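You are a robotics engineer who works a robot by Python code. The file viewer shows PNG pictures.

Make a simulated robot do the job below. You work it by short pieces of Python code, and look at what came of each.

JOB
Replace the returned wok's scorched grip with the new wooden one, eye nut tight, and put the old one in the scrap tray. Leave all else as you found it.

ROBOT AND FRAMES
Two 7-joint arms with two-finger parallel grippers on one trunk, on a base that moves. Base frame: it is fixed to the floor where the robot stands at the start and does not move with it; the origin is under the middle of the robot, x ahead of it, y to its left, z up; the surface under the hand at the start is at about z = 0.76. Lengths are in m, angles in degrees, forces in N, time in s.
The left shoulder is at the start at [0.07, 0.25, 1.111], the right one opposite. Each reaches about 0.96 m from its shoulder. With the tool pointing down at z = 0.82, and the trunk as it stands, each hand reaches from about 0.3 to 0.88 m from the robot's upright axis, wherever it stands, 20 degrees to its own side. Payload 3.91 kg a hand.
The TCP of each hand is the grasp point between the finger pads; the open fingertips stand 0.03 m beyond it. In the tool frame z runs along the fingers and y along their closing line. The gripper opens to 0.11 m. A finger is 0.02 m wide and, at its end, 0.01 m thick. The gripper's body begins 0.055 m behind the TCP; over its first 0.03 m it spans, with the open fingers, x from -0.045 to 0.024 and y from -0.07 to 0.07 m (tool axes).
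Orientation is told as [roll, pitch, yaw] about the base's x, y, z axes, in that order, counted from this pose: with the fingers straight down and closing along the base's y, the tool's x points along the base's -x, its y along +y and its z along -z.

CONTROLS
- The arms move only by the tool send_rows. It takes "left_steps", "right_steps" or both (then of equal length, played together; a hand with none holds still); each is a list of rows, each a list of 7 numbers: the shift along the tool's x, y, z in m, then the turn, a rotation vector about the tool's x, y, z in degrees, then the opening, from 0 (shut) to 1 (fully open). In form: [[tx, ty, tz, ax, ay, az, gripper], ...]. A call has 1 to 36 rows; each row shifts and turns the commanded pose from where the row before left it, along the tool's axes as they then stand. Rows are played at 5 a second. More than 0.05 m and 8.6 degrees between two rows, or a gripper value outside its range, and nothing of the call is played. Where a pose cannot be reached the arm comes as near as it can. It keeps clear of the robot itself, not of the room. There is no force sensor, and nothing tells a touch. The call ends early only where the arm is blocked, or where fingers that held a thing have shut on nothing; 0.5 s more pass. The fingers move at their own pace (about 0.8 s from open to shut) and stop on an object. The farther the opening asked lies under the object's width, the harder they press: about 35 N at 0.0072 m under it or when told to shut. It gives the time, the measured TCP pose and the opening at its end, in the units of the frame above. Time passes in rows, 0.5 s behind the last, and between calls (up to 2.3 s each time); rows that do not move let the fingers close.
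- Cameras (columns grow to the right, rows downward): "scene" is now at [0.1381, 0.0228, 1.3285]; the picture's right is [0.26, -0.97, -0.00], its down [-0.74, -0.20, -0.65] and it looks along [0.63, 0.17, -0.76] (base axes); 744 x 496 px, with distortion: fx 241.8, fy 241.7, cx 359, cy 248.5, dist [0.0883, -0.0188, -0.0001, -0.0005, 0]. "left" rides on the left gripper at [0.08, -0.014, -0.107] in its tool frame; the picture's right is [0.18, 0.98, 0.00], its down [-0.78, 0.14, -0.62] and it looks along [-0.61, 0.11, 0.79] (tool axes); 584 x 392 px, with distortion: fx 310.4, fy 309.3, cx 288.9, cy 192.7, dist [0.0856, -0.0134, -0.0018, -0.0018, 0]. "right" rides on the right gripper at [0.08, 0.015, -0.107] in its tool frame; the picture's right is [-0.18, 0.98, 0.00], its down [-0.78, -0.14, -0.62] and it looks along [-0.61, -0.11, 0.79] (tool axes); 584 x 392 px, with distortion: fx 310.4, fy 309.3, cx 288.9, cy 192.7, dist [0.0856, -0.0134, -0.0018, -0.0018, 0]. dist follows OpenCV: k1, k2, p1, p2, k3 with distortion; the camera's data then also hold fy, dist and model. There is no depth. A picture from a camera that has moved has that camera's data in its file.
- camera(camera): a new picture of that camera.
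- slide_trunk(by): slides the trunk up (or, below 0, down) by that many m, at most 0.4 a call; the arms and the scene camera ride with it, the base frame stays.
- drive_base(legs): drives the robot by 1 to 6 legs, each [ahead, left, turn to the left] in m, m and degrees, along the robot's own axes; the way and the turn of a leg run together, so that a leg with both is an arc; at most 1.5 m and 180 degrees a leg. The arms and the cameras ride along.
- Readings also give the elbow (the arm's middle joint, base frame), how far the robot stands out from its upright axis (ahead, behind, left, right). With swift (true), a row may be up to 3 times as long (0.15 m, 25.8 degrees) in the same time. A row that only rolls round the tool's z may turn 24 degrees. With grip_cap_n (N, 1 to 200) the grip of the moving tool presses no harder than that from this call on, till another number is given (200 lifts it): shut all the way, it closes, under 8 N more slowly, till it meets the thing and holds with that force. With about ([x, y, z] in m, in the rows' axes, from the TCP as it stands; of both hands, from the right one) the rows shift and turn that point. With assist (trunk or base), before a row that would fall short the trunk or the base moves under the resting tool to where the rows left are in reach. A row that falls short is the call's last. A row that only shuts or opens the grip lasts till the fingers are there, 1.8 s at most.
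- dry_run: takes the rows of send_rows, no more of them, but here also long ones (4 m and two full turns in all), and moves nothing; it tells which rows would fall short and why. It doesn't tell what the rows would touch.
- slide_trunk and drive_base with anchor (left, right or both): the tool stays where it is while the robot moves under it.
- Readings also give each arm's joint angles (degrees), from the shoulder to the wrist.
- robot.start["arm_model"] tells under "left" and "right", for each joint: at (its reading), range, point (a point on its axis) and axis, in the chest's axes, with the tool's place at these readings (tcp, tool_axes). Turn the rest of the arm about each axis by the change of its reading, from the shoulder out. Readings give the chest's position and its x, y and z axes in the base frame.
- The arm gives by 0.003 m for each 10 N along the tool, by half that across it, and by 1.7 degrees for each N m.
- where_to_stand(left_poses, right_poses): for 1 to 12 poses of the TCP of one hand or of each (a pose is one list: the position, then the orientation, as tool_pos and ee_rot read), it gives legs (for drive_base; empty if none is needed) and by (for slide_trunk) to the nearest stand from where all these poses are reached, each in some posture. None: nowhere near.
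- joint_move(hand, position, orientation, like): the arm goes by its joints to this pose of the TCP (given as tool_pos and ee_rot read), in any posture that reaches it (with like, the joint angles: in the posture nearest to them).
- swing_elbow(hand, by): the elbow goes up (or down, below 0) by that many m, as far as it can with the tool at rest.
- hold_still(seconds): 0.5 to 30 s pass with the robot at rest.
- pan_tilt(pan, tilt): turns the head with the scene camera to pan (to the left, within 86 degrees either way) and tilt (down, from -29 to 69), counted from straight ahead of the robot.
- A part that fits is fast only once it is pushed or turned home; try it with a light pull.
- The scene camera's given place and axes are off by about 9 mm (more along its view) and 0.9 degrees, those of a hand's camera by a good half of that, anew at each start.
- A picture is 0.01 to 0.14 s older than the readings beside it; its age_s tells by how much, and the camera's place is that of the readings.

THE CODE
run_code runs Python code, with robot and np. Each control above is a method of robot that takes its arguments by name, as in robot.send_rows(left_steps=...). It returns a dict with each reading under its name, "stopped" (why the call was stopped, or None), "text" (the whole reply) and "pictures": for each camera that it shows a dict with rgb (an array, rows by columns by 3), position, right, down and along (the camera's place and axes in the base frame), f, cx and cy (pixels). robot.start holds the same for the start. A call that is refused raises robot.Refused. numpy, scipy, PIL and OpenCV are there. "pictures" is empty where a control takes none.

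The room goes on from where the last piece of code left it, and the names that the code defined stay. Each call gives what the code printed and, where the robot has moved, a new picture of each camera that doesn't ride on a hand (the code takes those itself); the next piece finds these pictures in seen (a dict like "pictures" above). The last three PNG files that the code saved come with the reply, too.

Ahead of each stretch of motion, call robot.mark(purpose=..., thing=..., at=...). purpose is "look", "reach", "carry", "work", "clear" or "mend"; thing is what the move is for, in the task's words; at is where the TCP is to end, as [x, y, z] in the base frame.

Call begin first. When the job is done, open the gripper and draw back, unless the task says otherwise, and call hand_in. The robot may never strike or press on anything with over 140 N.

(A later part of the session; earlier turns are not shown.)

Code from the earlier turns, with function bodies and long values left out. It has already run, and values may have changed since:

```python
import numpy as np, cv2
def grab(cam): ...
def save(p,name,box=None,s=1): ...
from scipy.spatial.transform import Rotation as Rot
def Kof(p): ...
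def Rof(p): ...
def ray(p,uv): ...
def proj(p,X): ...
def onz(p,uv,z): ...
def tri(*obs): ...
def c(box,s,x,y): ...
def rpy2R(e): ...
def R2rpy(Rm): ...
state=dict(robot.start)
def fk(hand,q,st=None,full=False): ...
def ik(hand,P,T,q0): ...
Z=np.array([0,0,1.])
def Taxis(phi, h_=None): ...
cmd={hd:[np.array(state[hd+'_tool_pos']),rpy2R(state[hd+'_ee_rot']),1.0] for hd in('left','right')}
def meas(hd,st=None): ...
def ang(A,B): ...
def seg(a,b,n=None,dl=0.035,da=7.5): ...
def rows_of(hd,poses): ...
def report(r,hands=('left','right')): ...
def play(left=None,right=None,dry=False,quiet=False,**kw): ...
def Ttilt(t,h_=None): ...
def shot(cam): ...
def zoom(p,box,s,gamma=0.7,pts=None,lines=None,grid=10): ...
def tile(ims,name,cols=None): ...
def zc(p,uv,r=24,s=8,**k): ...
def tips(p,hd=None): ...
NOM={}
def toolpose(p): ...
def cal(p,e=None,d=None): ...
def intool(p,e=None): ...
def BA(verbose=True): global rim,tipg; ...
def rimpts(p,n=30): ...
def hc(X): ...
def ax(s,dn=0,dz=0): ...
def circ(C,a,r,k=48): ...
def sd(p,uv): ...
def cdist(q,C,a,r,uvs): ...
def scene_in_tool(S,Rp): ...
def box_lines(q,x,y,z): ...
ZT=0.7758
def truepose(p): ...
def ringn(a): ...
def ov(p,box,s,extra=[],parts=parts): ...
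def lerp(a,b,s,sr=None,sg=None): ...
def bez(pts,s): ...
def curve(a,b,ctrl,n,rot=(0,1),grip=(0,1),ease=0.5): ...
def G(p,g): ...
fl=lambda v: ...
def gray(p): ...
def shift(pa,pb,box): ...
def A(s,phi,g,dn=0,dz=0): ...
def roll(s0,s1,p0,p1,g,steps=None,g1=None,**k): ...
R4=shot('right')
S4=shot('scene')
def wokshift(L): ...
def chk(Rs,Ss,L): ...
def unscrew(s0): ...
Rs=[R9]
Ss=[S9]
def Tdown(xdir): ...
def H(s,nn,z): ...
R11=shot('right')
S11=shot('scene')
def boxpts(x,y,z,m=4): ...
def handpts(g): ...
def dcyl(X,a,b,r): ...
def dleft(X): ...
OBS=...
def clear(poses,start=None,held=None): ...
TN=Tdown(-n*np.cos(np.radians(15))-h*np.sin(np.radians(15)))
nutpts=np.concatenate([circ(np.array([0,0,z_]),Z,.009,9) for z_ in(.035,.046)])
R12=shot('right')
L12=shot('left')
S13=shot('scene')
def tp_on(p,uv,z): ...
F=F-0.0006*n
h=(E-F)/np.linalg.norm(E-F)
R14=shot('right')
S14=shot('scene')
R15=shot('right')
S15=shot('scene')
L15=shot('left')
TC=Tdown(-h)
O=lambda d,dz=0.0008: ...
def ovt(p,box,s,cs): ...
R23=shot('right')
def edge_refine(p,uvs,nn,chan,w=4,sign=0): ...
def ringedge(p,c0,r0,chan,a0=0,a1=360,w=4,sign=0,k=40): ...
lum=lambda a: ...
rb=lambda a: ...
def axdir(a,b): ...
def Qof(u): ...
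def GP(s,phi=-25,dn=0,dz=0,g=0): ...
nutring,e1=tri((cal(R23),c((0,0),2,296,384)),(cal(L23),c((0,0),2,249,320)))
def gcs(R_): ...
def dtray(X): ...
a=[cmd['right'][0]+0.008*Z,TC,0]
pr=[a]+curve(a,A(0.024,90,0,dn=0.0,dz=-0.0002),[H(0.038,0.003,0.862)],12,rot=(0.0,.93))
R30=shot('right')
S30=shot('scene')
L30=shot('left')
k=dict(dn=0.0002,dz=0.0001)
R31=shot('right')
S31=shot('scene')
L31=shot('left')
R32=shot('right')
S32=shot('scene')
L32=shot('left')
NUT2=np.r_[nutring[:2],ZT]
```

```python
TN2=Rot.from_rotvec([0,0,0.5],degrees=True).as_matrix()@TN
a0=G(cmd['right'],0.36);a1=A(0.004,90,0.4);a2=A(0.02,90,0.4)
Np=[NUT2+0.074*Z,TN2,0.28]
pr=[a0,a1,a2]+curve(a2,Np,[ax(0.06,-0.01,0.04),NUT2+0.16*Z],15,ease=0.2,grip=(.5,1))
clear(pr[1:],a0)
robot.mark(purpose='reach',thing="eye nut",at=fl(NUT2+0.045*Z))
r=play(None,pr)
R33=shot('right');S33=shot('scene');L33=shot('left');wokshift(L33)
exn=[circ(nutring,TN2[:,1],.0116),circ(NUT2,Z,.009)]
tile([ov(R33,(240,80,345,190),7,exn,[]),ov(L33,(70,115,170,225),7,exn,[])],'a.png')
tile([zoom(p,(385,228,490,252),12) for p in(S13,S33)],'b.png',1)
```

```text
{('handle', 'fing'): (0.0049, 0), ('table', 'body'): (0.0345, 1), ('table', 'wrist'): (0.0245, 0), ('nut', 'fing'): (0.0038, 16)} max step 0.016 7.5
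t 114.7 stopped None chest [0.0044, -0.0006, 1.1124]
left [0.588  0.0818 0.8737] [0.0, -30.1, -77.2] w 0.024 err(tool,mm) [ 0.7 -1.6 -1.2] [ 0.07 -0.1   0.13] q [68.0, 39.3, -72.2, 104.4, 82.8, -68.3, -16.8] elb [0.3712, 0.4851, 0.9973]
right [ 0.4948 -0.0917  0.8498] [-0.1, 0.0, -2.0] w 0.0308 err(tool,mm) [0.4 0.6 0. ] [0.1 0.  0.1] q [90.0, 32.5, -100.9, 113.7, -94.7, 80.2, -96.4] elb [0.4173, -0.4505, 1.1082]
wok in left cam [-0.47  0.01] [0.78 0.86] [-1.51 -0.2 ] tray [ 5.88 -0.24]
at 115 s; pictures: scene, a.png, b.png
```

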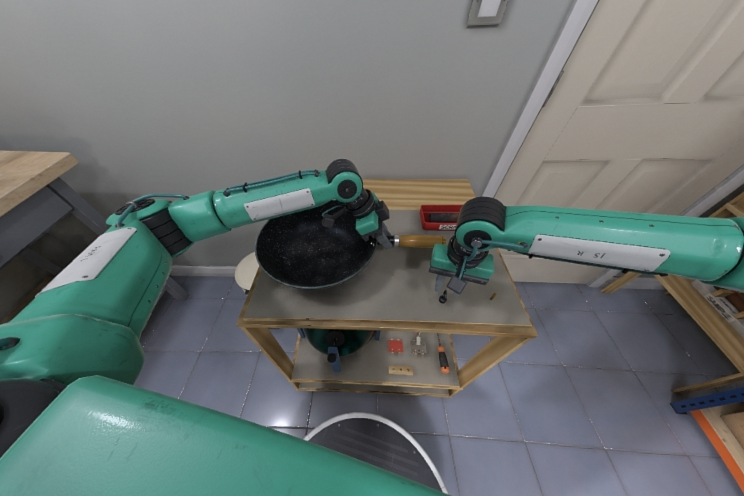

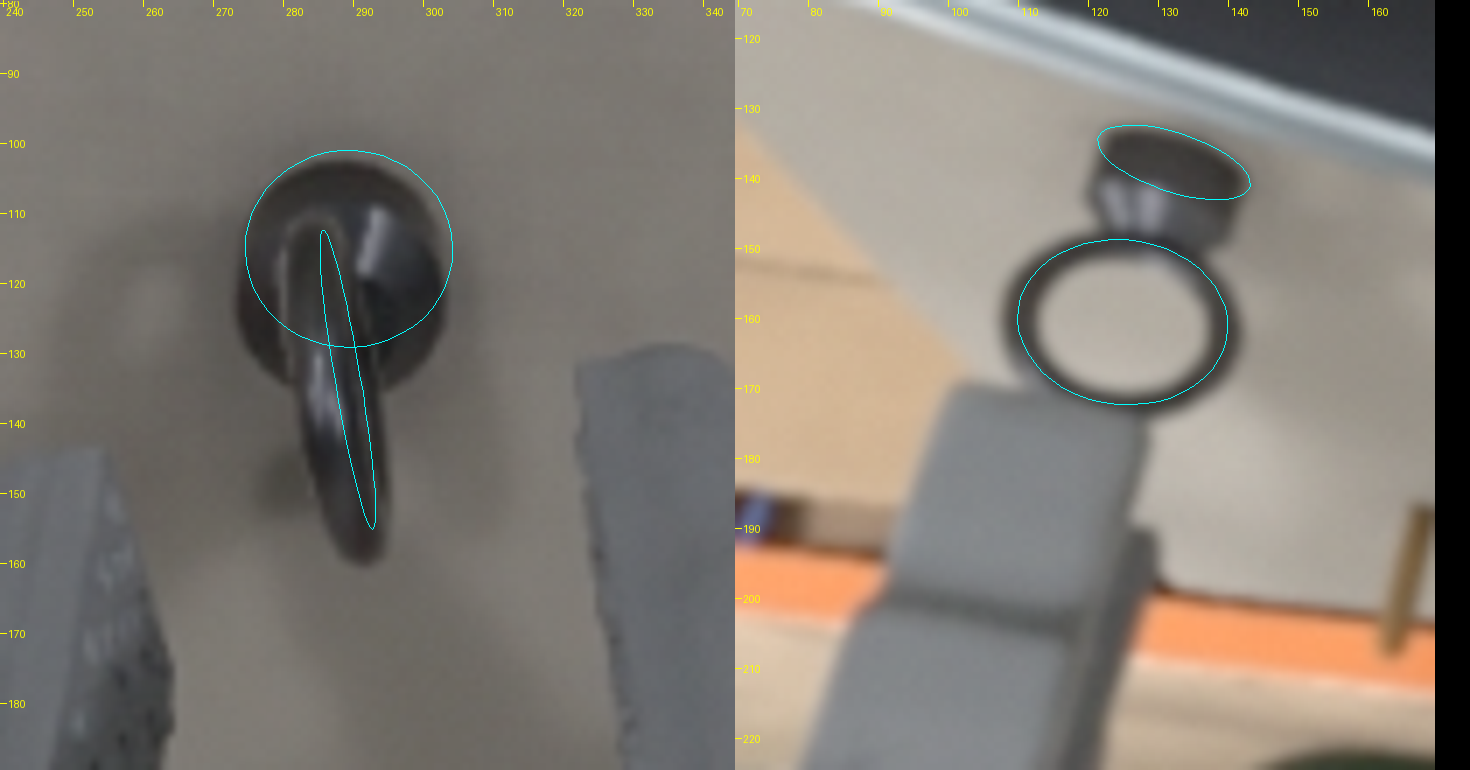

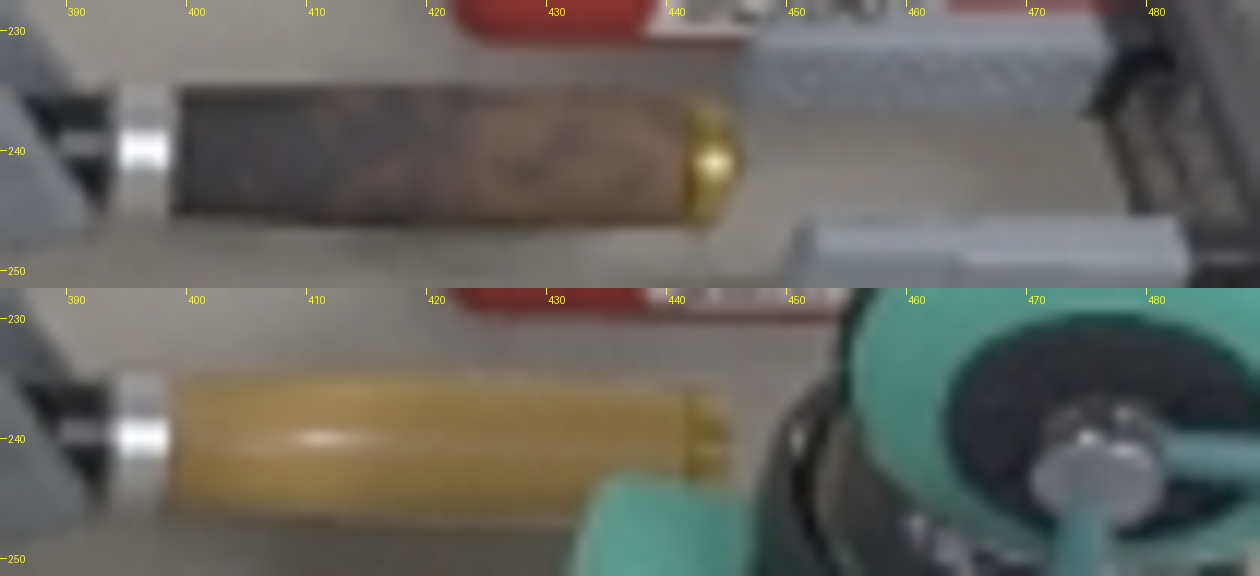

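```python
d=tp_on(R33,(288.2,116.4),0.074);print(d,tp_on(R33,(287.6,134.6),0.050))
NG2=[cmd['right'][0]+TN2@np.array([d[0],d[1],0.0295]),TN2,0.13]
r=play(None,curve(cmd['right'],NG2,[],4)+[G(NG2,0)])
R34=shot('right');L34=shot('left')
tile([ovt(p,(255,110,330,205),6,[((0,0,.0445),.009)]) for p in(R11,R12,R34)],'a.png')
tile([zoom(p,(70,115,170,225),7) for p in(L12,L34)],'b.png')
```

```text
[ 0.0002 -0.0016  0.074 ] [ 0.0006 -0.0018  0.05  ]
t 116.3 stopped None chest [0.0044, -0.0006, 1.1123]
left [0.5895 0.0816 0.8734] [0.0, -30.0, -77.2] w 0.024 err(tool,mm) [ 0.3 -0.2 -0.7] [ 0.07 -0.    0.13] q [68.1, 39.3, -72.2, 104.5, 82.7, -68.3, -16.7] elb [0.3693, 0.4876, 0.9999]
right [ 0.4957 -0.0925  0.8195] [-0.3, -0.1, -1.9] w 0.004 err(tool,mm) [-0.7  1.4  0.8] [ 0.3 -0.1  0. ] q [87.3, 32.3, -102.5, 112.9, -98.0, 78.2, -96.3] elb [0.4165, -0.4482, 1.0919]
at 116 s; pictures: scene, a.png, b.png
```

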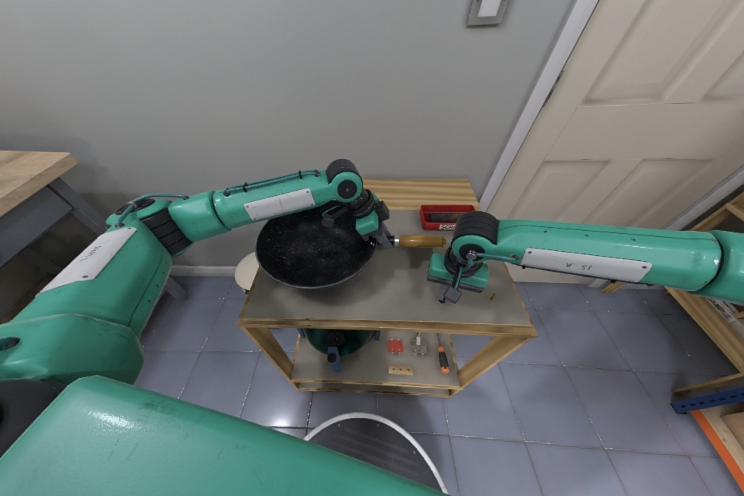

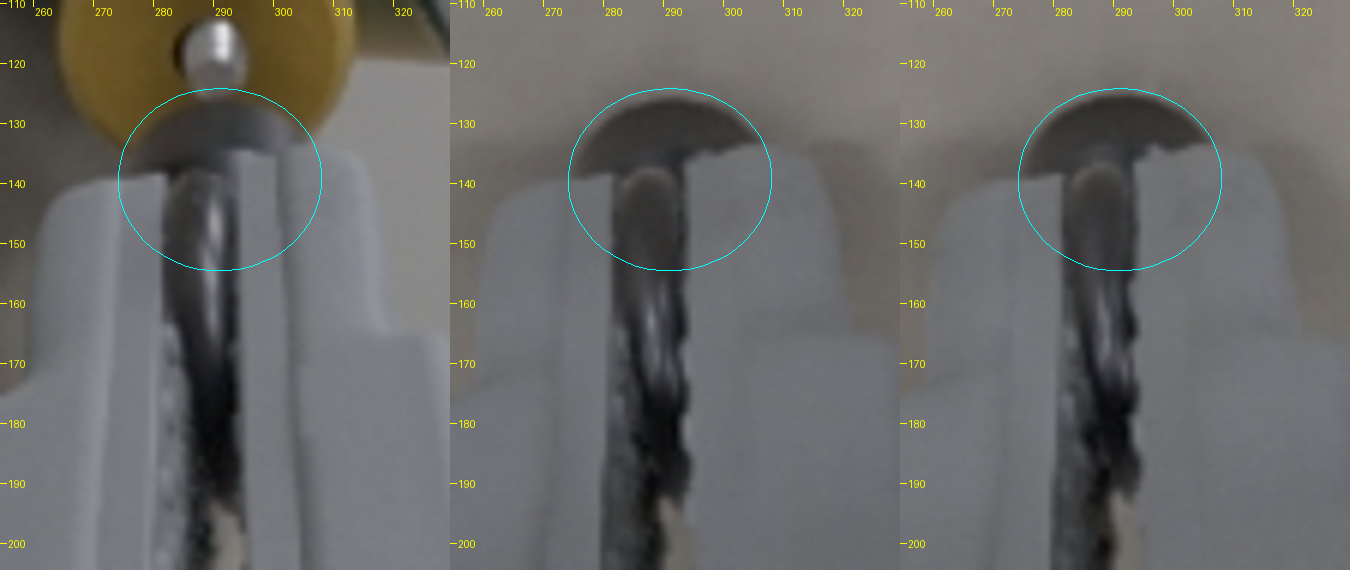

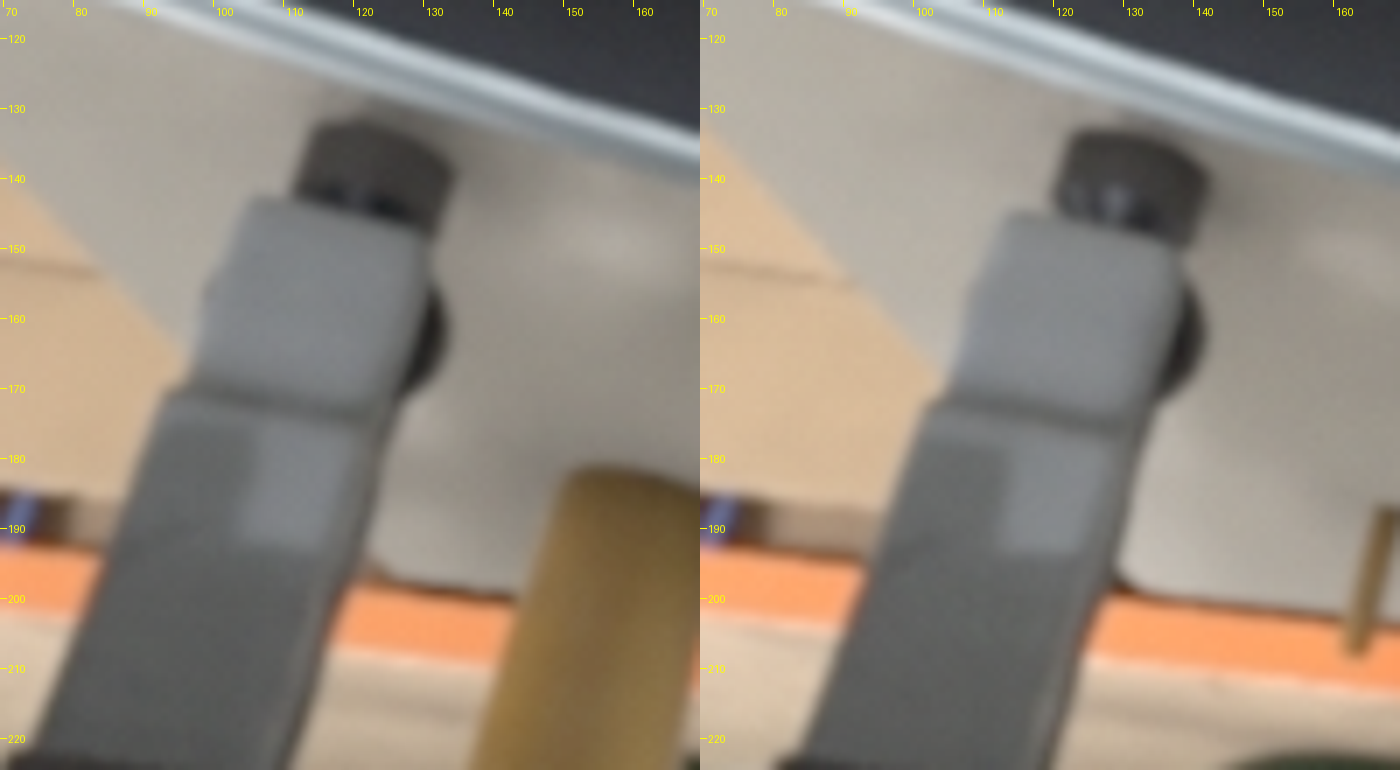

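```python
OBS.pop('nut');OBS['handle']=lambda X:np.minimum(dcyl(X,ax(-.2),ax(-.026),.0165),dcyl(X,ax(-.2),ax(-.0205),.003))
a=[cmd['right'][0]+0.008*Z,TN2,0]
pr=[a]+curve(a,A(0.049,165,0),[NUT2+0.12*Z+0.02*h,H(0.055,-0.02,0.885)],12,rot=(0.0,.95))
clear(pr[1:],a,held=nutpts);rr=play(None,pr,dry=True)
if 'every row' in rr['text']:
    robot.mark(purpose='carry',thing="eye nut",at=fl(ax(0.025)))
    r=play(None,pr)
    R35=shot('right');S35=shot('scene');L35=shot('left');wokshift(L35)
    print('rod',shift(R11,R35,(282,108,298,124)),'cap',shift(R11,R35,(262,92,318,122)),'ferrule',shift(R11,R35,(262,15,320,42)),'ring',shift(R11,R35,(283,136,294,165)))
    print('scene: hand',shift(S11,S35,(465,228,515,265)),'nut',shift(S11,S35,(452,235,461,247)),'cap',shift(S11,S35,(442,234,450,248)),'left hand',shift(S11,S35,(355,210,397,250)))
    tile([zoom(p,(250,25,335,175),7) for p in(R11,R35)],'a.png')
    tile([zoom(p,(420,228,490,252),16) for p in(S11,S35)],'b.png',1)
```

```text
{('table', 'fing'): (0.0252, 0), ('table', 'held'): (0.0094, 0), ('handle', 'held'): (0.0222, 9), ('handle', 'fing'): (0.0343, 7), ('table', 'body'): (0.0173, 11), ('table', 'wrist'): (0.025, 11)} max step 0.022 7.9
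every row is in reach
t 119.4 stopped None chest [0.005, 0.0, 1.1108]
left [0.5895 0.0815 0.8734] [-0.2, -30.0, -77.1] w 0.024 err(tool,mm) [ 0.3 -0.2 -0.6] [0.22 0.   0.04] q [68.1, 39.3, -72.2, 104.5, 82.8, -68.4, -16.7] elb [0.372, 0.4882, 0.9992]
right [ 0.6373 -0.1474  0.8565] [90.0, 15.0, 12.4] w 0.0039 err(tool,mm) [1.  1.  0.5] [ 0.01  0.03 -0.  ] q [51.7, 36.4, -60.3, 68.0, -27.9, 77.1, -172.5] elb [0.3333, -0.4735, 0.911]
wok in left cam [-0.54 -0.15] [1.36 0.96] [ 0.15 -0.82] tray [5.94 0.11]
rod [-0.06 -0.94] cap [ 0.11 -0.7 ] ferrule [-0.5 -0.1] ring [ 0.04 -1.19]
scene: hand [0.35 0.27] nut [-0.4   0.24] cap [-0.12  0.27] left hand [-0.15  0.08]
at 119 s; pictures: scene, a.png, b.png
```

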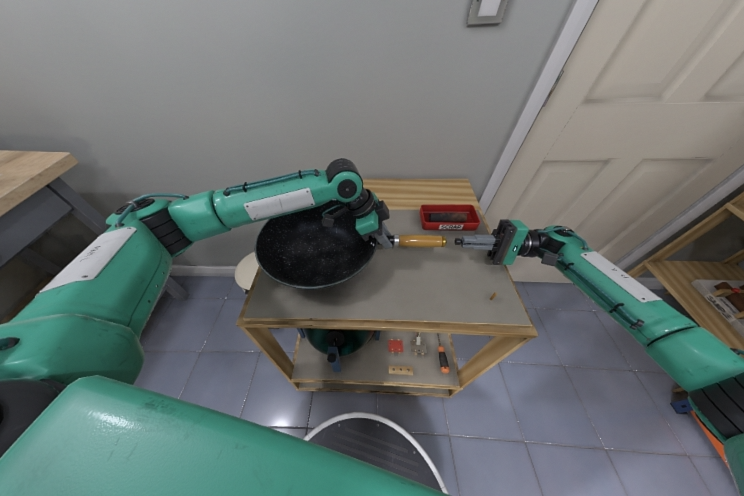

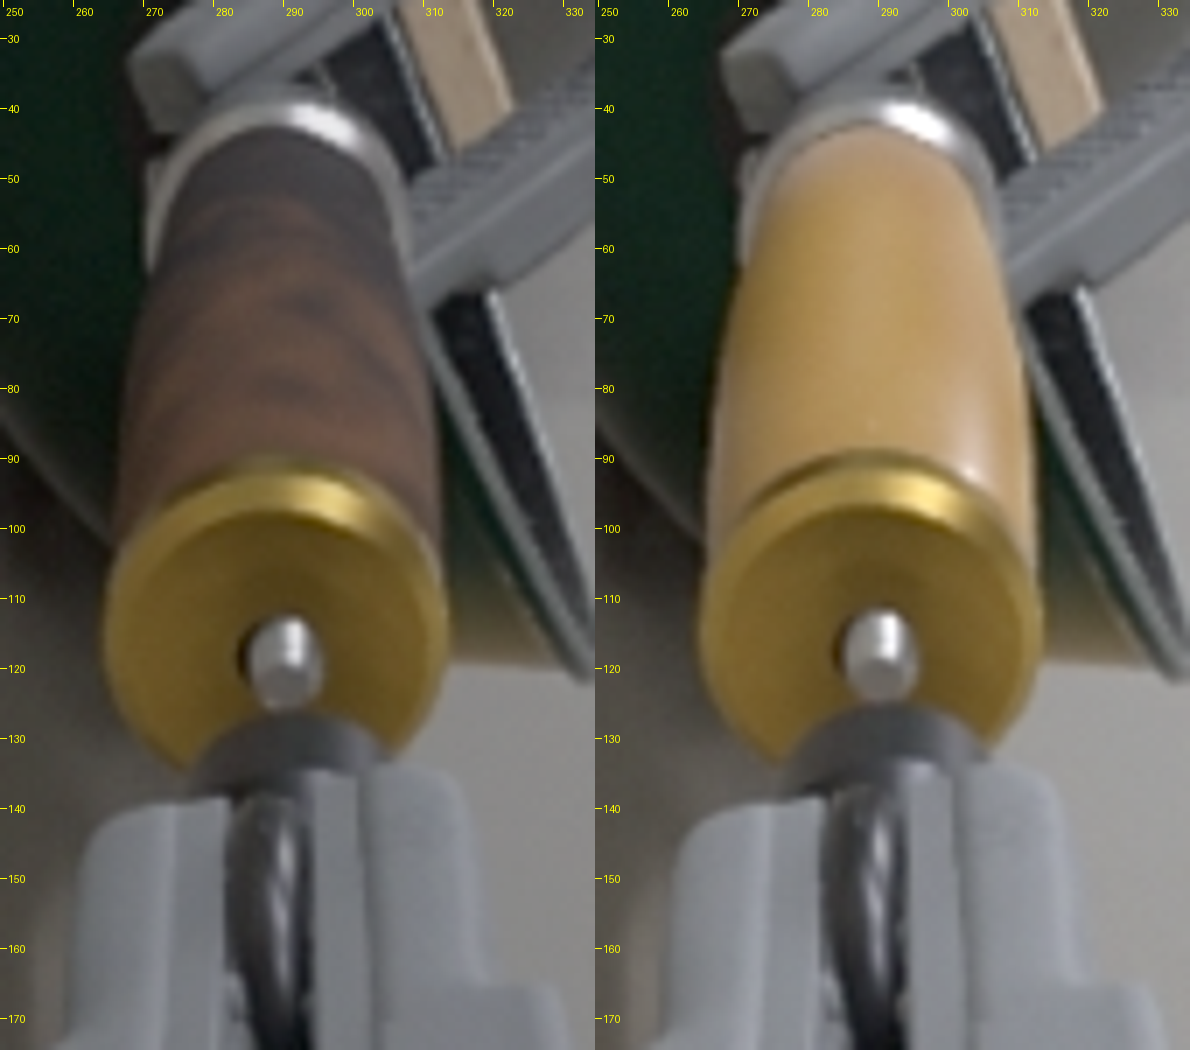

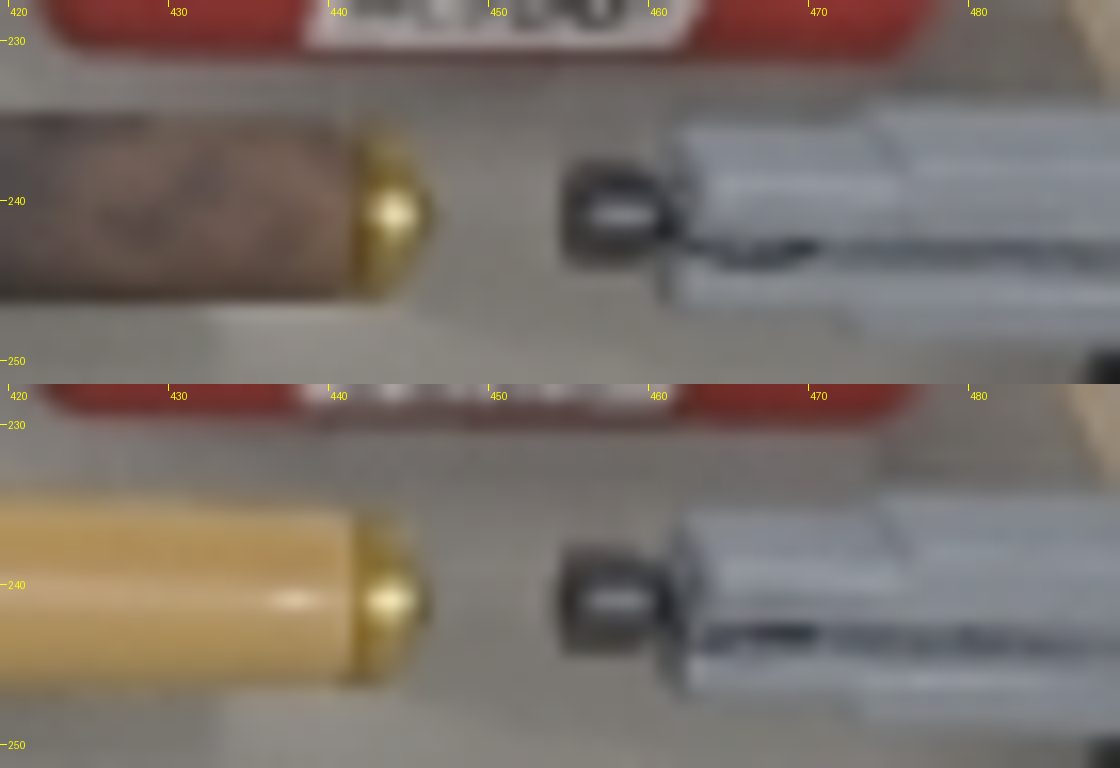

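```python
print(tp_on(R35,(290.3,121.0),0.069))
E=ax(0,0,-0.0002);F=F-0.0002*Z
robot.mark(purpose='work',thing="eye nut",at=fl(ax(0.02)))
r=play(None,[A(s,165,0) for s in(0.041,0.032,0.027,0.0245,0.0225)],quiet=True);report(r,['right'])
R36=shot('right');S36=shot('scene')
print('vs stroke 8: cap',shift(Rs[-2],R36,(272,108,312,123)),'ring',shift(Rs[-2],R36,(283,136,294,165)),'in hand',shift(R35,R36,(283,136,294,165)))
if not r['stopped'] and np.abs(shift(R35,R36,(283,136,294,165))).max()<1.5:
    r=play(None,roll(0.0225,0.0215,165,-15,0))
    R37=shot('right');S37=shot('scene');L37=shot('left');wokshift(L37)
    tile([zoom(p,(250,35,335,205),5) for p in(Rs[-2],R36,R37)],'a.png')
    tile([zoom(p,(420,228,490,252),14) for p in(Ss[-2],S36,S37)],'b.png',1)
```

```text
[-0.0006 -0.0005  0.069 ]
t 120.7 stopped None chest [0.0046, -0.0004, 1.1108]
right [ 0.6329 -0.1222  0.8548] [90.0, 15.1, 12.3] w 0.0039 err(tool,mm) [-0.5 -0.2 -0.4] [-0.02 -0.07  0.1 ] q [47.7, 33.4, -53.1, 70.2, -34.7, 76.0, -168.2] elb [0.3294, -0.4576, 0.8891]
vs stroke 8: cap [0.27 0.02] ring [ 0.13 -0.67] in hand [-0.01 -0.01]
t 122.9 stopped None chest [0.0041, 0.0007, 1.1121]
left [0.5892 0.0815 0.8735] [-0.1, -30.0, -77.3] w 0.024 err(tool,mm) [ 0.3 -0.5 -0.8] [0.22 0.   0.21] q [68.2, 39.3, -72.2, 104.5, 82.8, -68.5, -16.9] elb [0.372, 0.4882, 0.9992]
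right [ 0.6317 -0.1221  0.8543] [-90.1, -15.0, -167.7] w 0.0039 err(tool,mm) [-0.5  1.  -1.1] [ 0.12  0.07 -0.  ] q [67.6, 38.6, -91.1, 70.0, -4.2, 69.9, -6.6] elb [0.3718, -0.4832, 0.9893]
wok in left cam [-0.42 -0.38] [2.74 1.09] [-1.39 -0.97] tray [6.94 0.21]
at 123 s; pictures: scene, a.png, b.png
```

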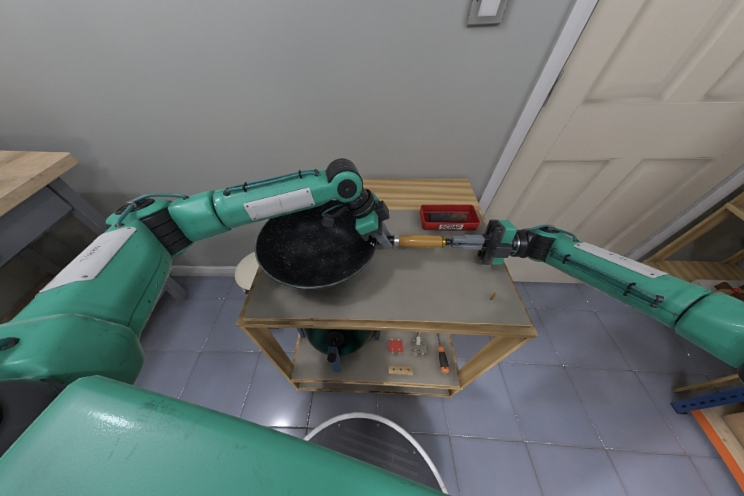

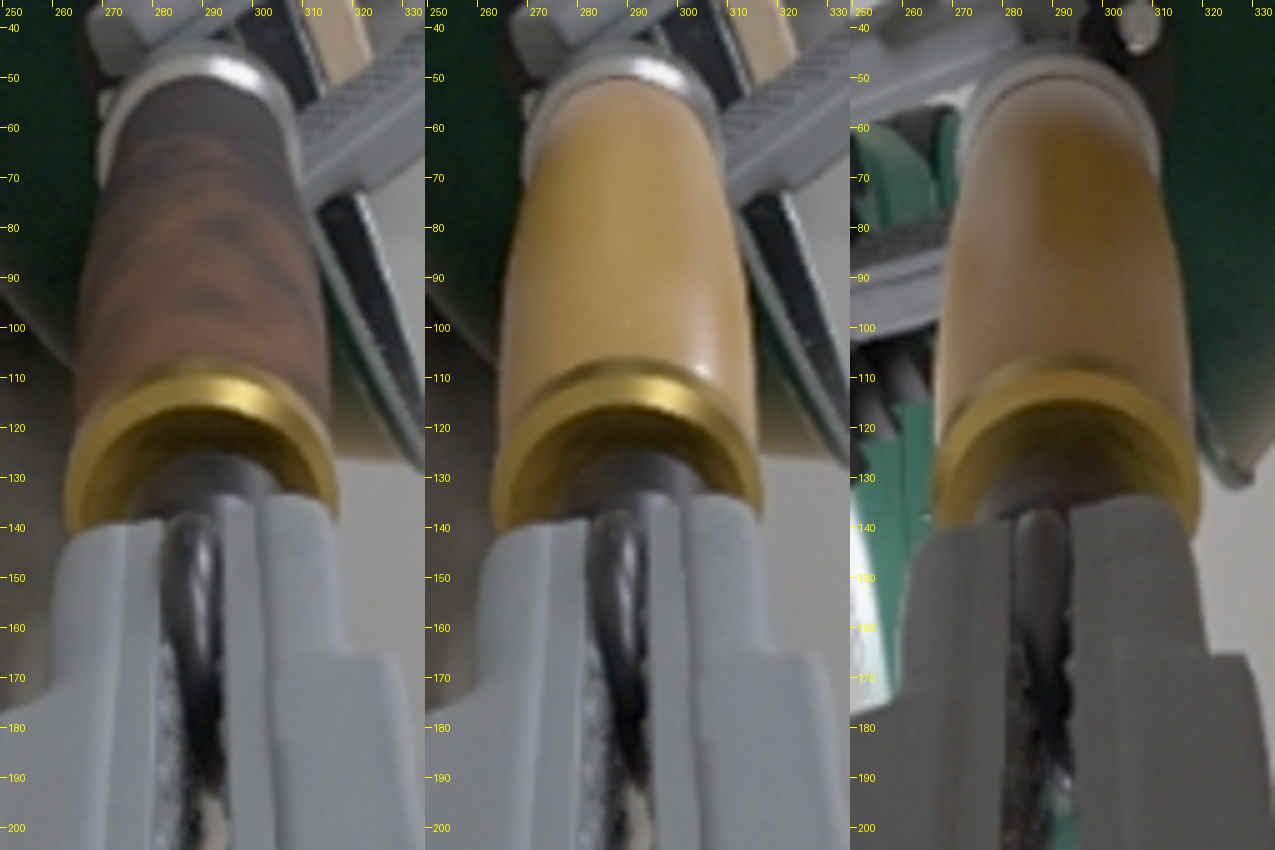

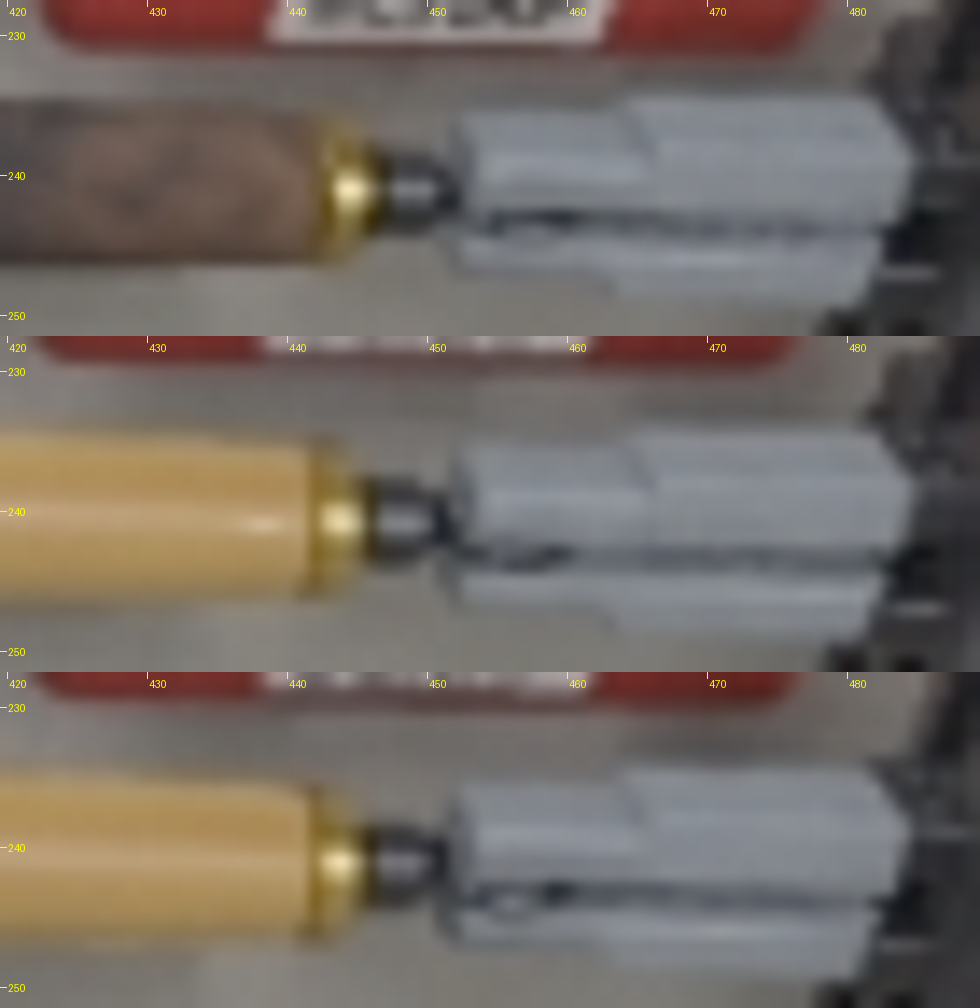

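```python
r=play(None,[A(0.0265,-15,0)])
R38=shot('right');S38=shot('scene');L38=shot('left');wokshift(L38)
print('cap',shift(R37,R38,(272,102,312,121)),'ferrule',shift(R37,R38,(265,35,315,65)),'scene hand',shift(S37,S38,(452,228,500,262)))
```

```text
t 123.6 stopped None chest [0.0047, 0.001, 1.1112]
left [0.589  0.0815 0.8735] [0.0, -30.1, -77.4] w 0.024 err(tool,mm) [ 0.3 -0.7 -0.8] [ 0.17 -0.1   0.3 ] q [68.2, 39.2, -72.3, 104.5, 82.9, -68.5, -16.9] elb [0.3723, 0.4874, 0.9988]
right [ 0.6328 -0.123   0.8542] [-90.1, -15.0, -167.7] w 0.0039 err(tool,mm) [0.4 0.8 2.8] [ 0.12  0.07 -0.  ] q [67.6, 38.7, -91.0, 70.2, -4.2, 69.9, -6.6] elb [0.3708, -0.4837, 0.9881]
wok in left cam [-0.43 -0.37] [3.47 1.37] [-1.37 -0.97] tray [7.62 0.12]
cap [-0.02 -0.02] ferrule [-0.18 -0.04] scene hand [0.35 0.25]
at 124 s; pictures: scene
```

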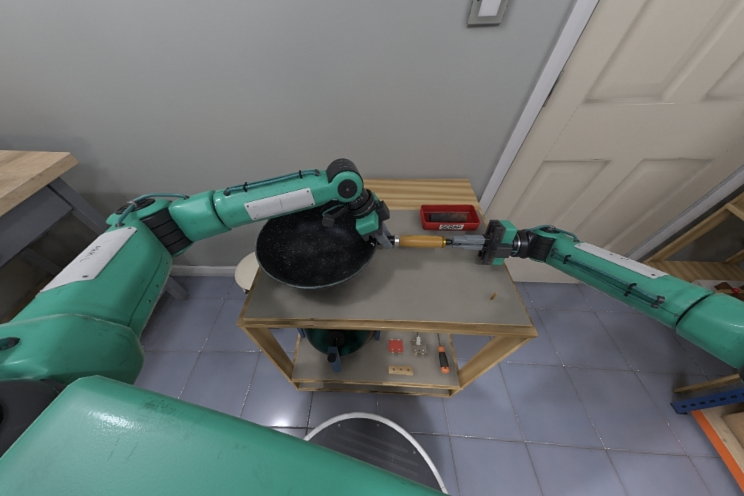

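```python
def lag():
    p,t=meas('right');return Rot.from_matrix(cmd['right'][1].T@t).as_rotvec(degrees=True)[2]
def rewind(s0,p0=-15,p1=165):
    sc=(cmd['right'][0]-E)@h
    return [A(sc,p0,0.34)]+roll(sc,s0,p0,p1,0.34)+[A(s0,p1,0)]
def wokroll(L,ref):
    a=shift(ref,L,(20,60,120,130));b=shift(ref,L,(470,140,570,180));t=shift(ref,L,(0,165,200,255));return a,b,t
RT=[R38];ST=[S38];nt=1
for i in range(5):
    s0=0.022-0.0005*i
    pre=[A(0.023,-15,0)] if i==0 else []
    if pre:sv=list(cmd['right']);cmd['right']=pre[0]
    rows=pre+rewind(s0)+roll(s0,s0-0.0005,165,-15,0)
    if pre:cmd['right']=sv
    r=play(None,rows,quiet=True);nt+=1
    RT.append(shot('right'));ST.append(shot('scene'));Lx=shot('left');w=wokroll(Lx,L37)
    print(nt,'lag',round(lag(),2),'w',state['right_width'],'ez',round((cmd['right'][0]-meas('right')[0])@h*1000,1),'wok',w,r['stopped'])
    if r['stopped'] or abs(lag())>0.6 or state['right_width']>0.0046 or abs(w[1][1])>2:break
tile([zoom(p,(250,35,335,205),5) for p in(RT[0],RT[-1],R4)],'a.png')
tile([zoom(p,(420,228,490,252),14) for p in(ST[0],ST[-1],S4)],'b.png',1)
```

```text
2 lag 0.1 w 0.004 ez -0.5 wok (array([-0.54, -0.04]), array([2.05, 0.04]), array([0., 0.])) None
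3 lag -0.2 w 0.004 ez 0.7 wok (array([-0.71, -0.07]), array([2.29, 0.04]), array([0., 0.])) None
4 lag -0.1 w 0.004 ez 1.4 wok (array([-0.55, -0.09]), array([2.91, 0.04]), array([0., 0.])) None
5 lag 0.3 w 0.004 ez 1.0 wok (array([-0.66, -0.11]), array([2.49, 0.04]), array([0., 0.])) None
6 lag -0.1 w 0.004 ez 2.1 wok (array([-1.31, -0.25]), array([1.75, 0.04]), array([-1.  , -0.58])) None
at 151 s; pictures: scene, a.png, b.png
```

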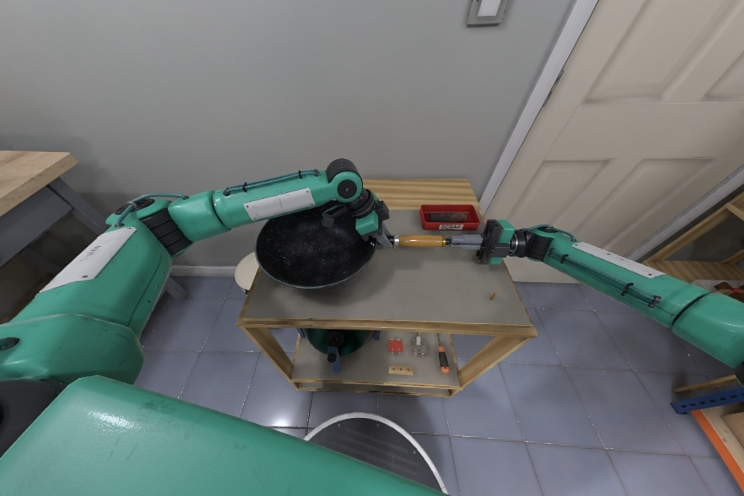

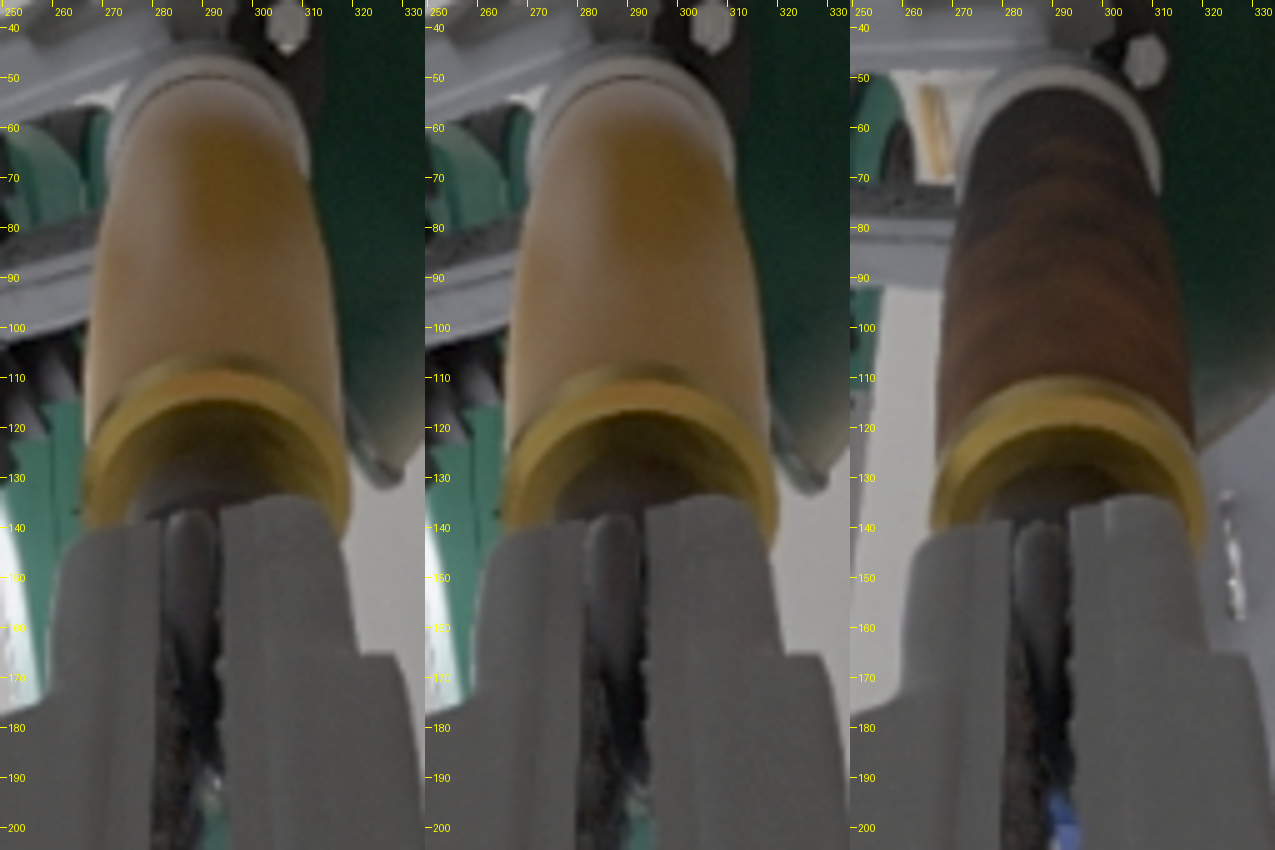

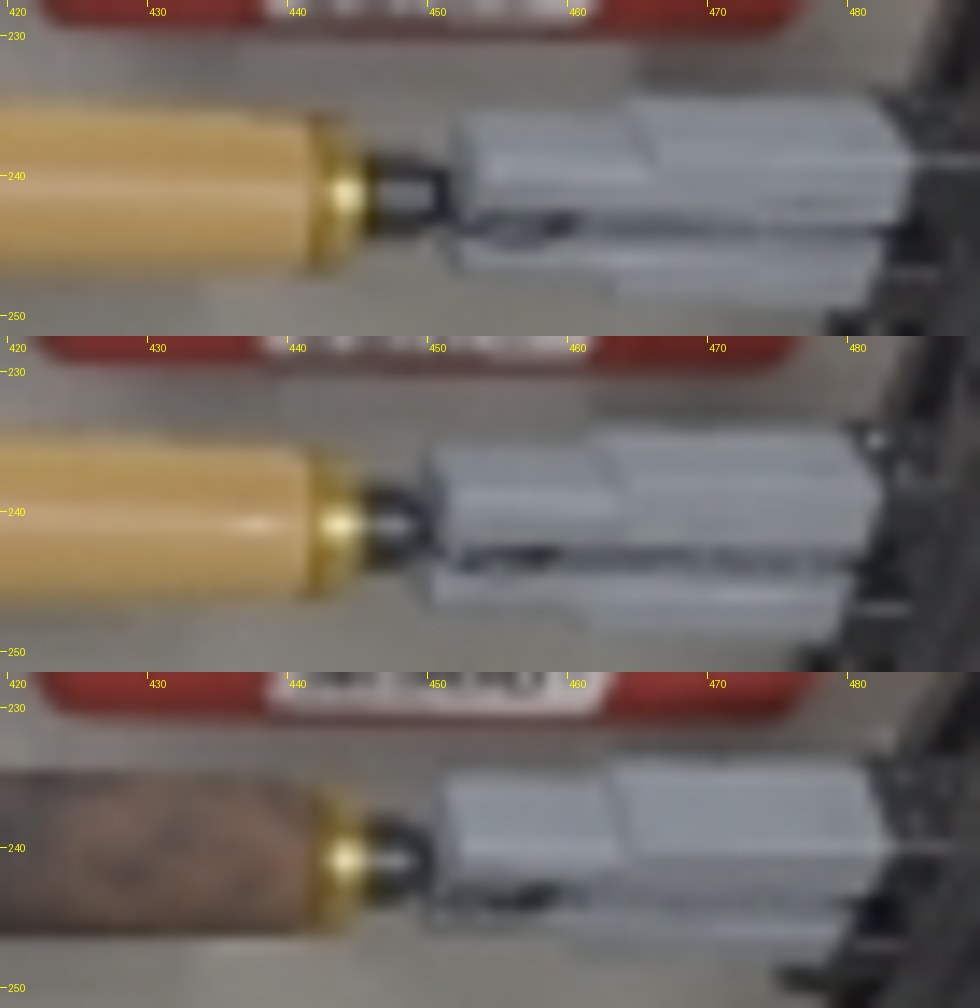

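```python
Lref=Lx;base={}
def camlag(R_):
    T=Rof(R_)@NOM['right'][1].T;return Rot.from_matrix(cmd['right'][1].T@T).as_rotvec(degrees=True)[2]
def sense(tag):
    global Rx,Lx,Sx
    Rx=shot('right');Lx=shot('left');Sx=shot('scene')
    a=shift(Lref,Lx,(20,60,120,130));b=shift(Lref,Lx,(470,20,570,180));lg=(lag()+camlag(Rx))/2
    print(tag,'lag',round(lag(),2),round(camlag(Rx),2),'w',state['right_width'],'wok',a,b,'L',state['left_ee_rot'],'ez',round((cmd['right'][0]-meas('right')[0])@h*1000,1))
    return abs(lg)>0.45 or state['right_width']>0.0044 or abs(a[1]-b[1])>2.0
def stroke(s0,angles):
    global nt
    nt+=1;p=165
    for i,q in enumerate(angles):
        m=int(np.ceil((p-q)/23));sa=s0-0.0005*(165-p)/180;sb=s0-0.0005*(165-q)/180
        r=play(None,(rewind(s0) if i==0 else [])+roll(sa,sb,p,q,0,[1]*m),quiet=True);p=q
        hit=sense((nt,q));base[(nt,q)]=(Rx,Lx,Sx)
        if hit or r['stopped']:print('stop',r['stopped']);return True
    return False
if not stroke(0.0192,[75,-15]): stroke(0.0187,[120,75,30,-15])
tile([zoom(p,(250,35,335,205),5) for p in(RT[-1],Rx,R4)],'a.png')
tile([zoom(p,(420,228,490,252),14) for p in(ST[-1],Sx,S4)],'b.png',1)
```

```text
(7, 75) lag 0.1 0.05 w 0.004 wok [ 0.13 -0.11] [-0.65 -0.07] L [0.0, -30.0, -77.1] ez 1.7
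(7, -15) lag -0.1 -0.1 w 0.004 wok [0.75 0.12] [-0.63 -0.07] L [0.0, -30.0, -77.2] ez 1.8
(8, 120) lag 0.2 0.23 w 0.004 wok [ 0.08 -0.13] [-0.6  -0.07] L [-0.2, -30.0, -77.1] ez 1.7
(8, 75) lag 0.3 0.22 w 0.004 wok [0.16 0.04] [-0.16 -0.02] L [-0.2, -30.0, -77.1] ez 1.5
(8, 30) lag 0.1 0.05 w 0.004 wok [0.57 0.14] [-0.26 -0.04] L [-0.1, -30.0, -77.2] ez 0.3
(8, -15) lag -0.3 -0.15 w 0.004 wok [0.78 0.07] [0.38 0.03] L [-0.1, -30.0, -77.2] ez 0.5
at 164 s; pictures: scene, a.png, b.png
```

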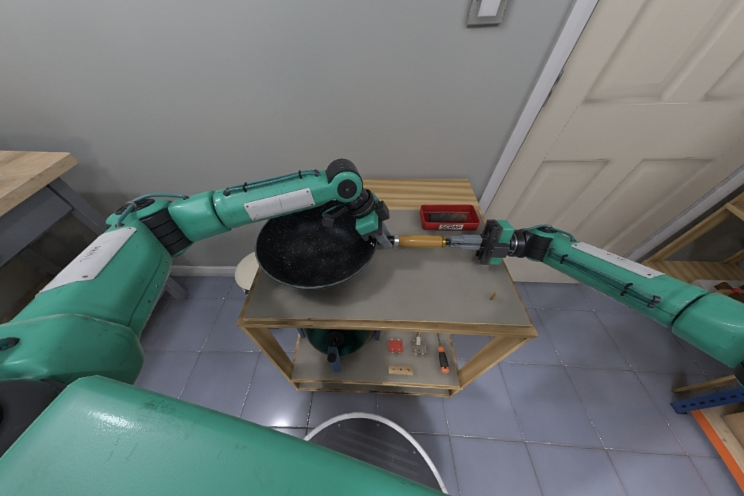

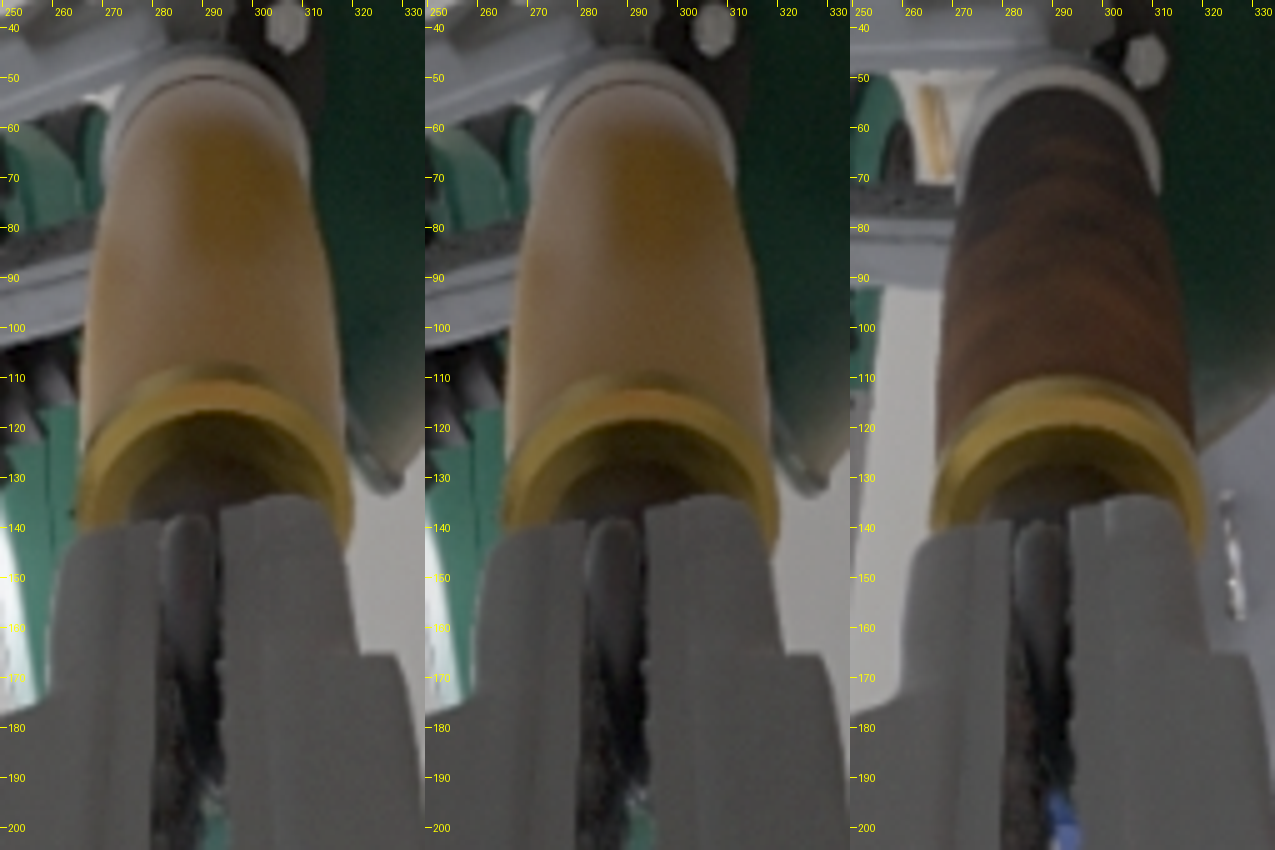

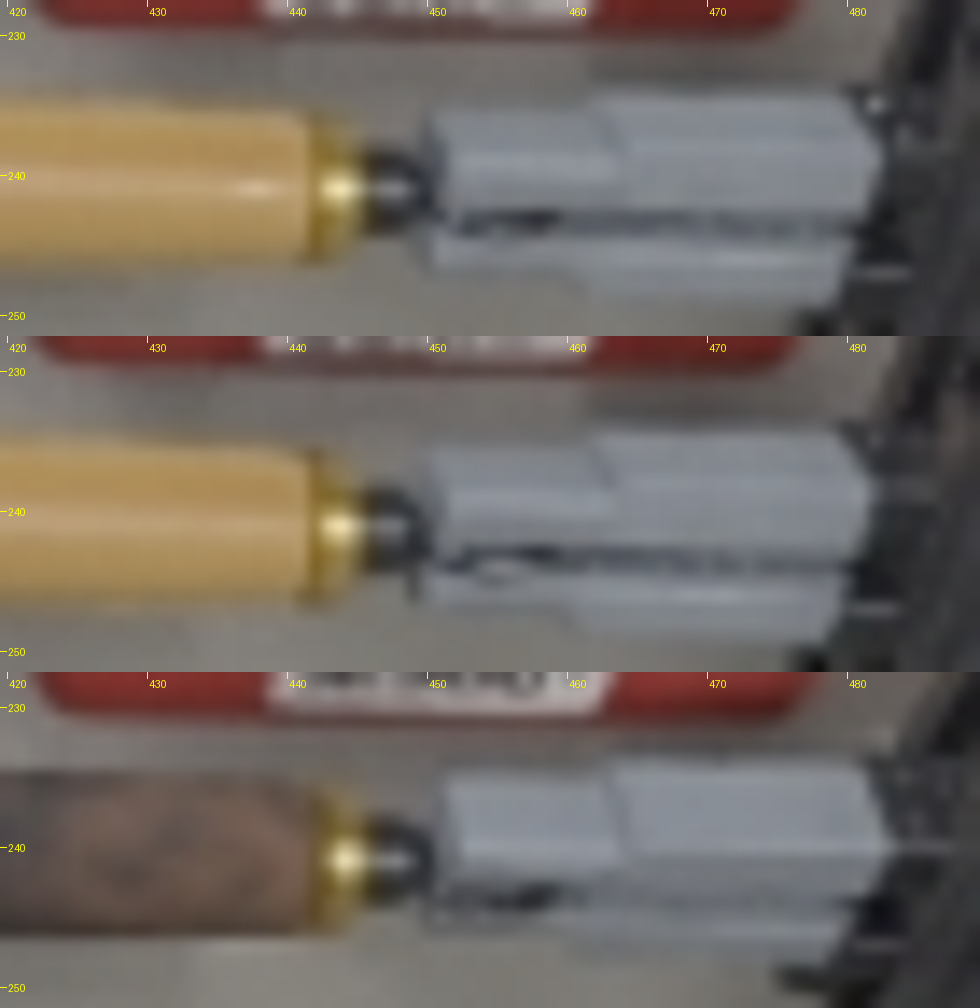

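```python
stroke(0.018,[120,75,45,20,0,-15])
tile([zoom(p,(250,35,335,205),5) for p in(base[(8,-15)][0],Rx,R4)],'a.png')
tile([zoom(p,(420,228,490,252),14) for p in(base[(8,-15)][2],Sx,S4)],'b.png',1)
```

```text
(9, 120) lag -0.6 -0.75 w 0.0043 wok [1.35 0.54] [0.84 0.05] L [-0.4, -30.0, -77.3] ez -0.0
stop None
at 168 s; pictures: scene, a.png, b.png
```

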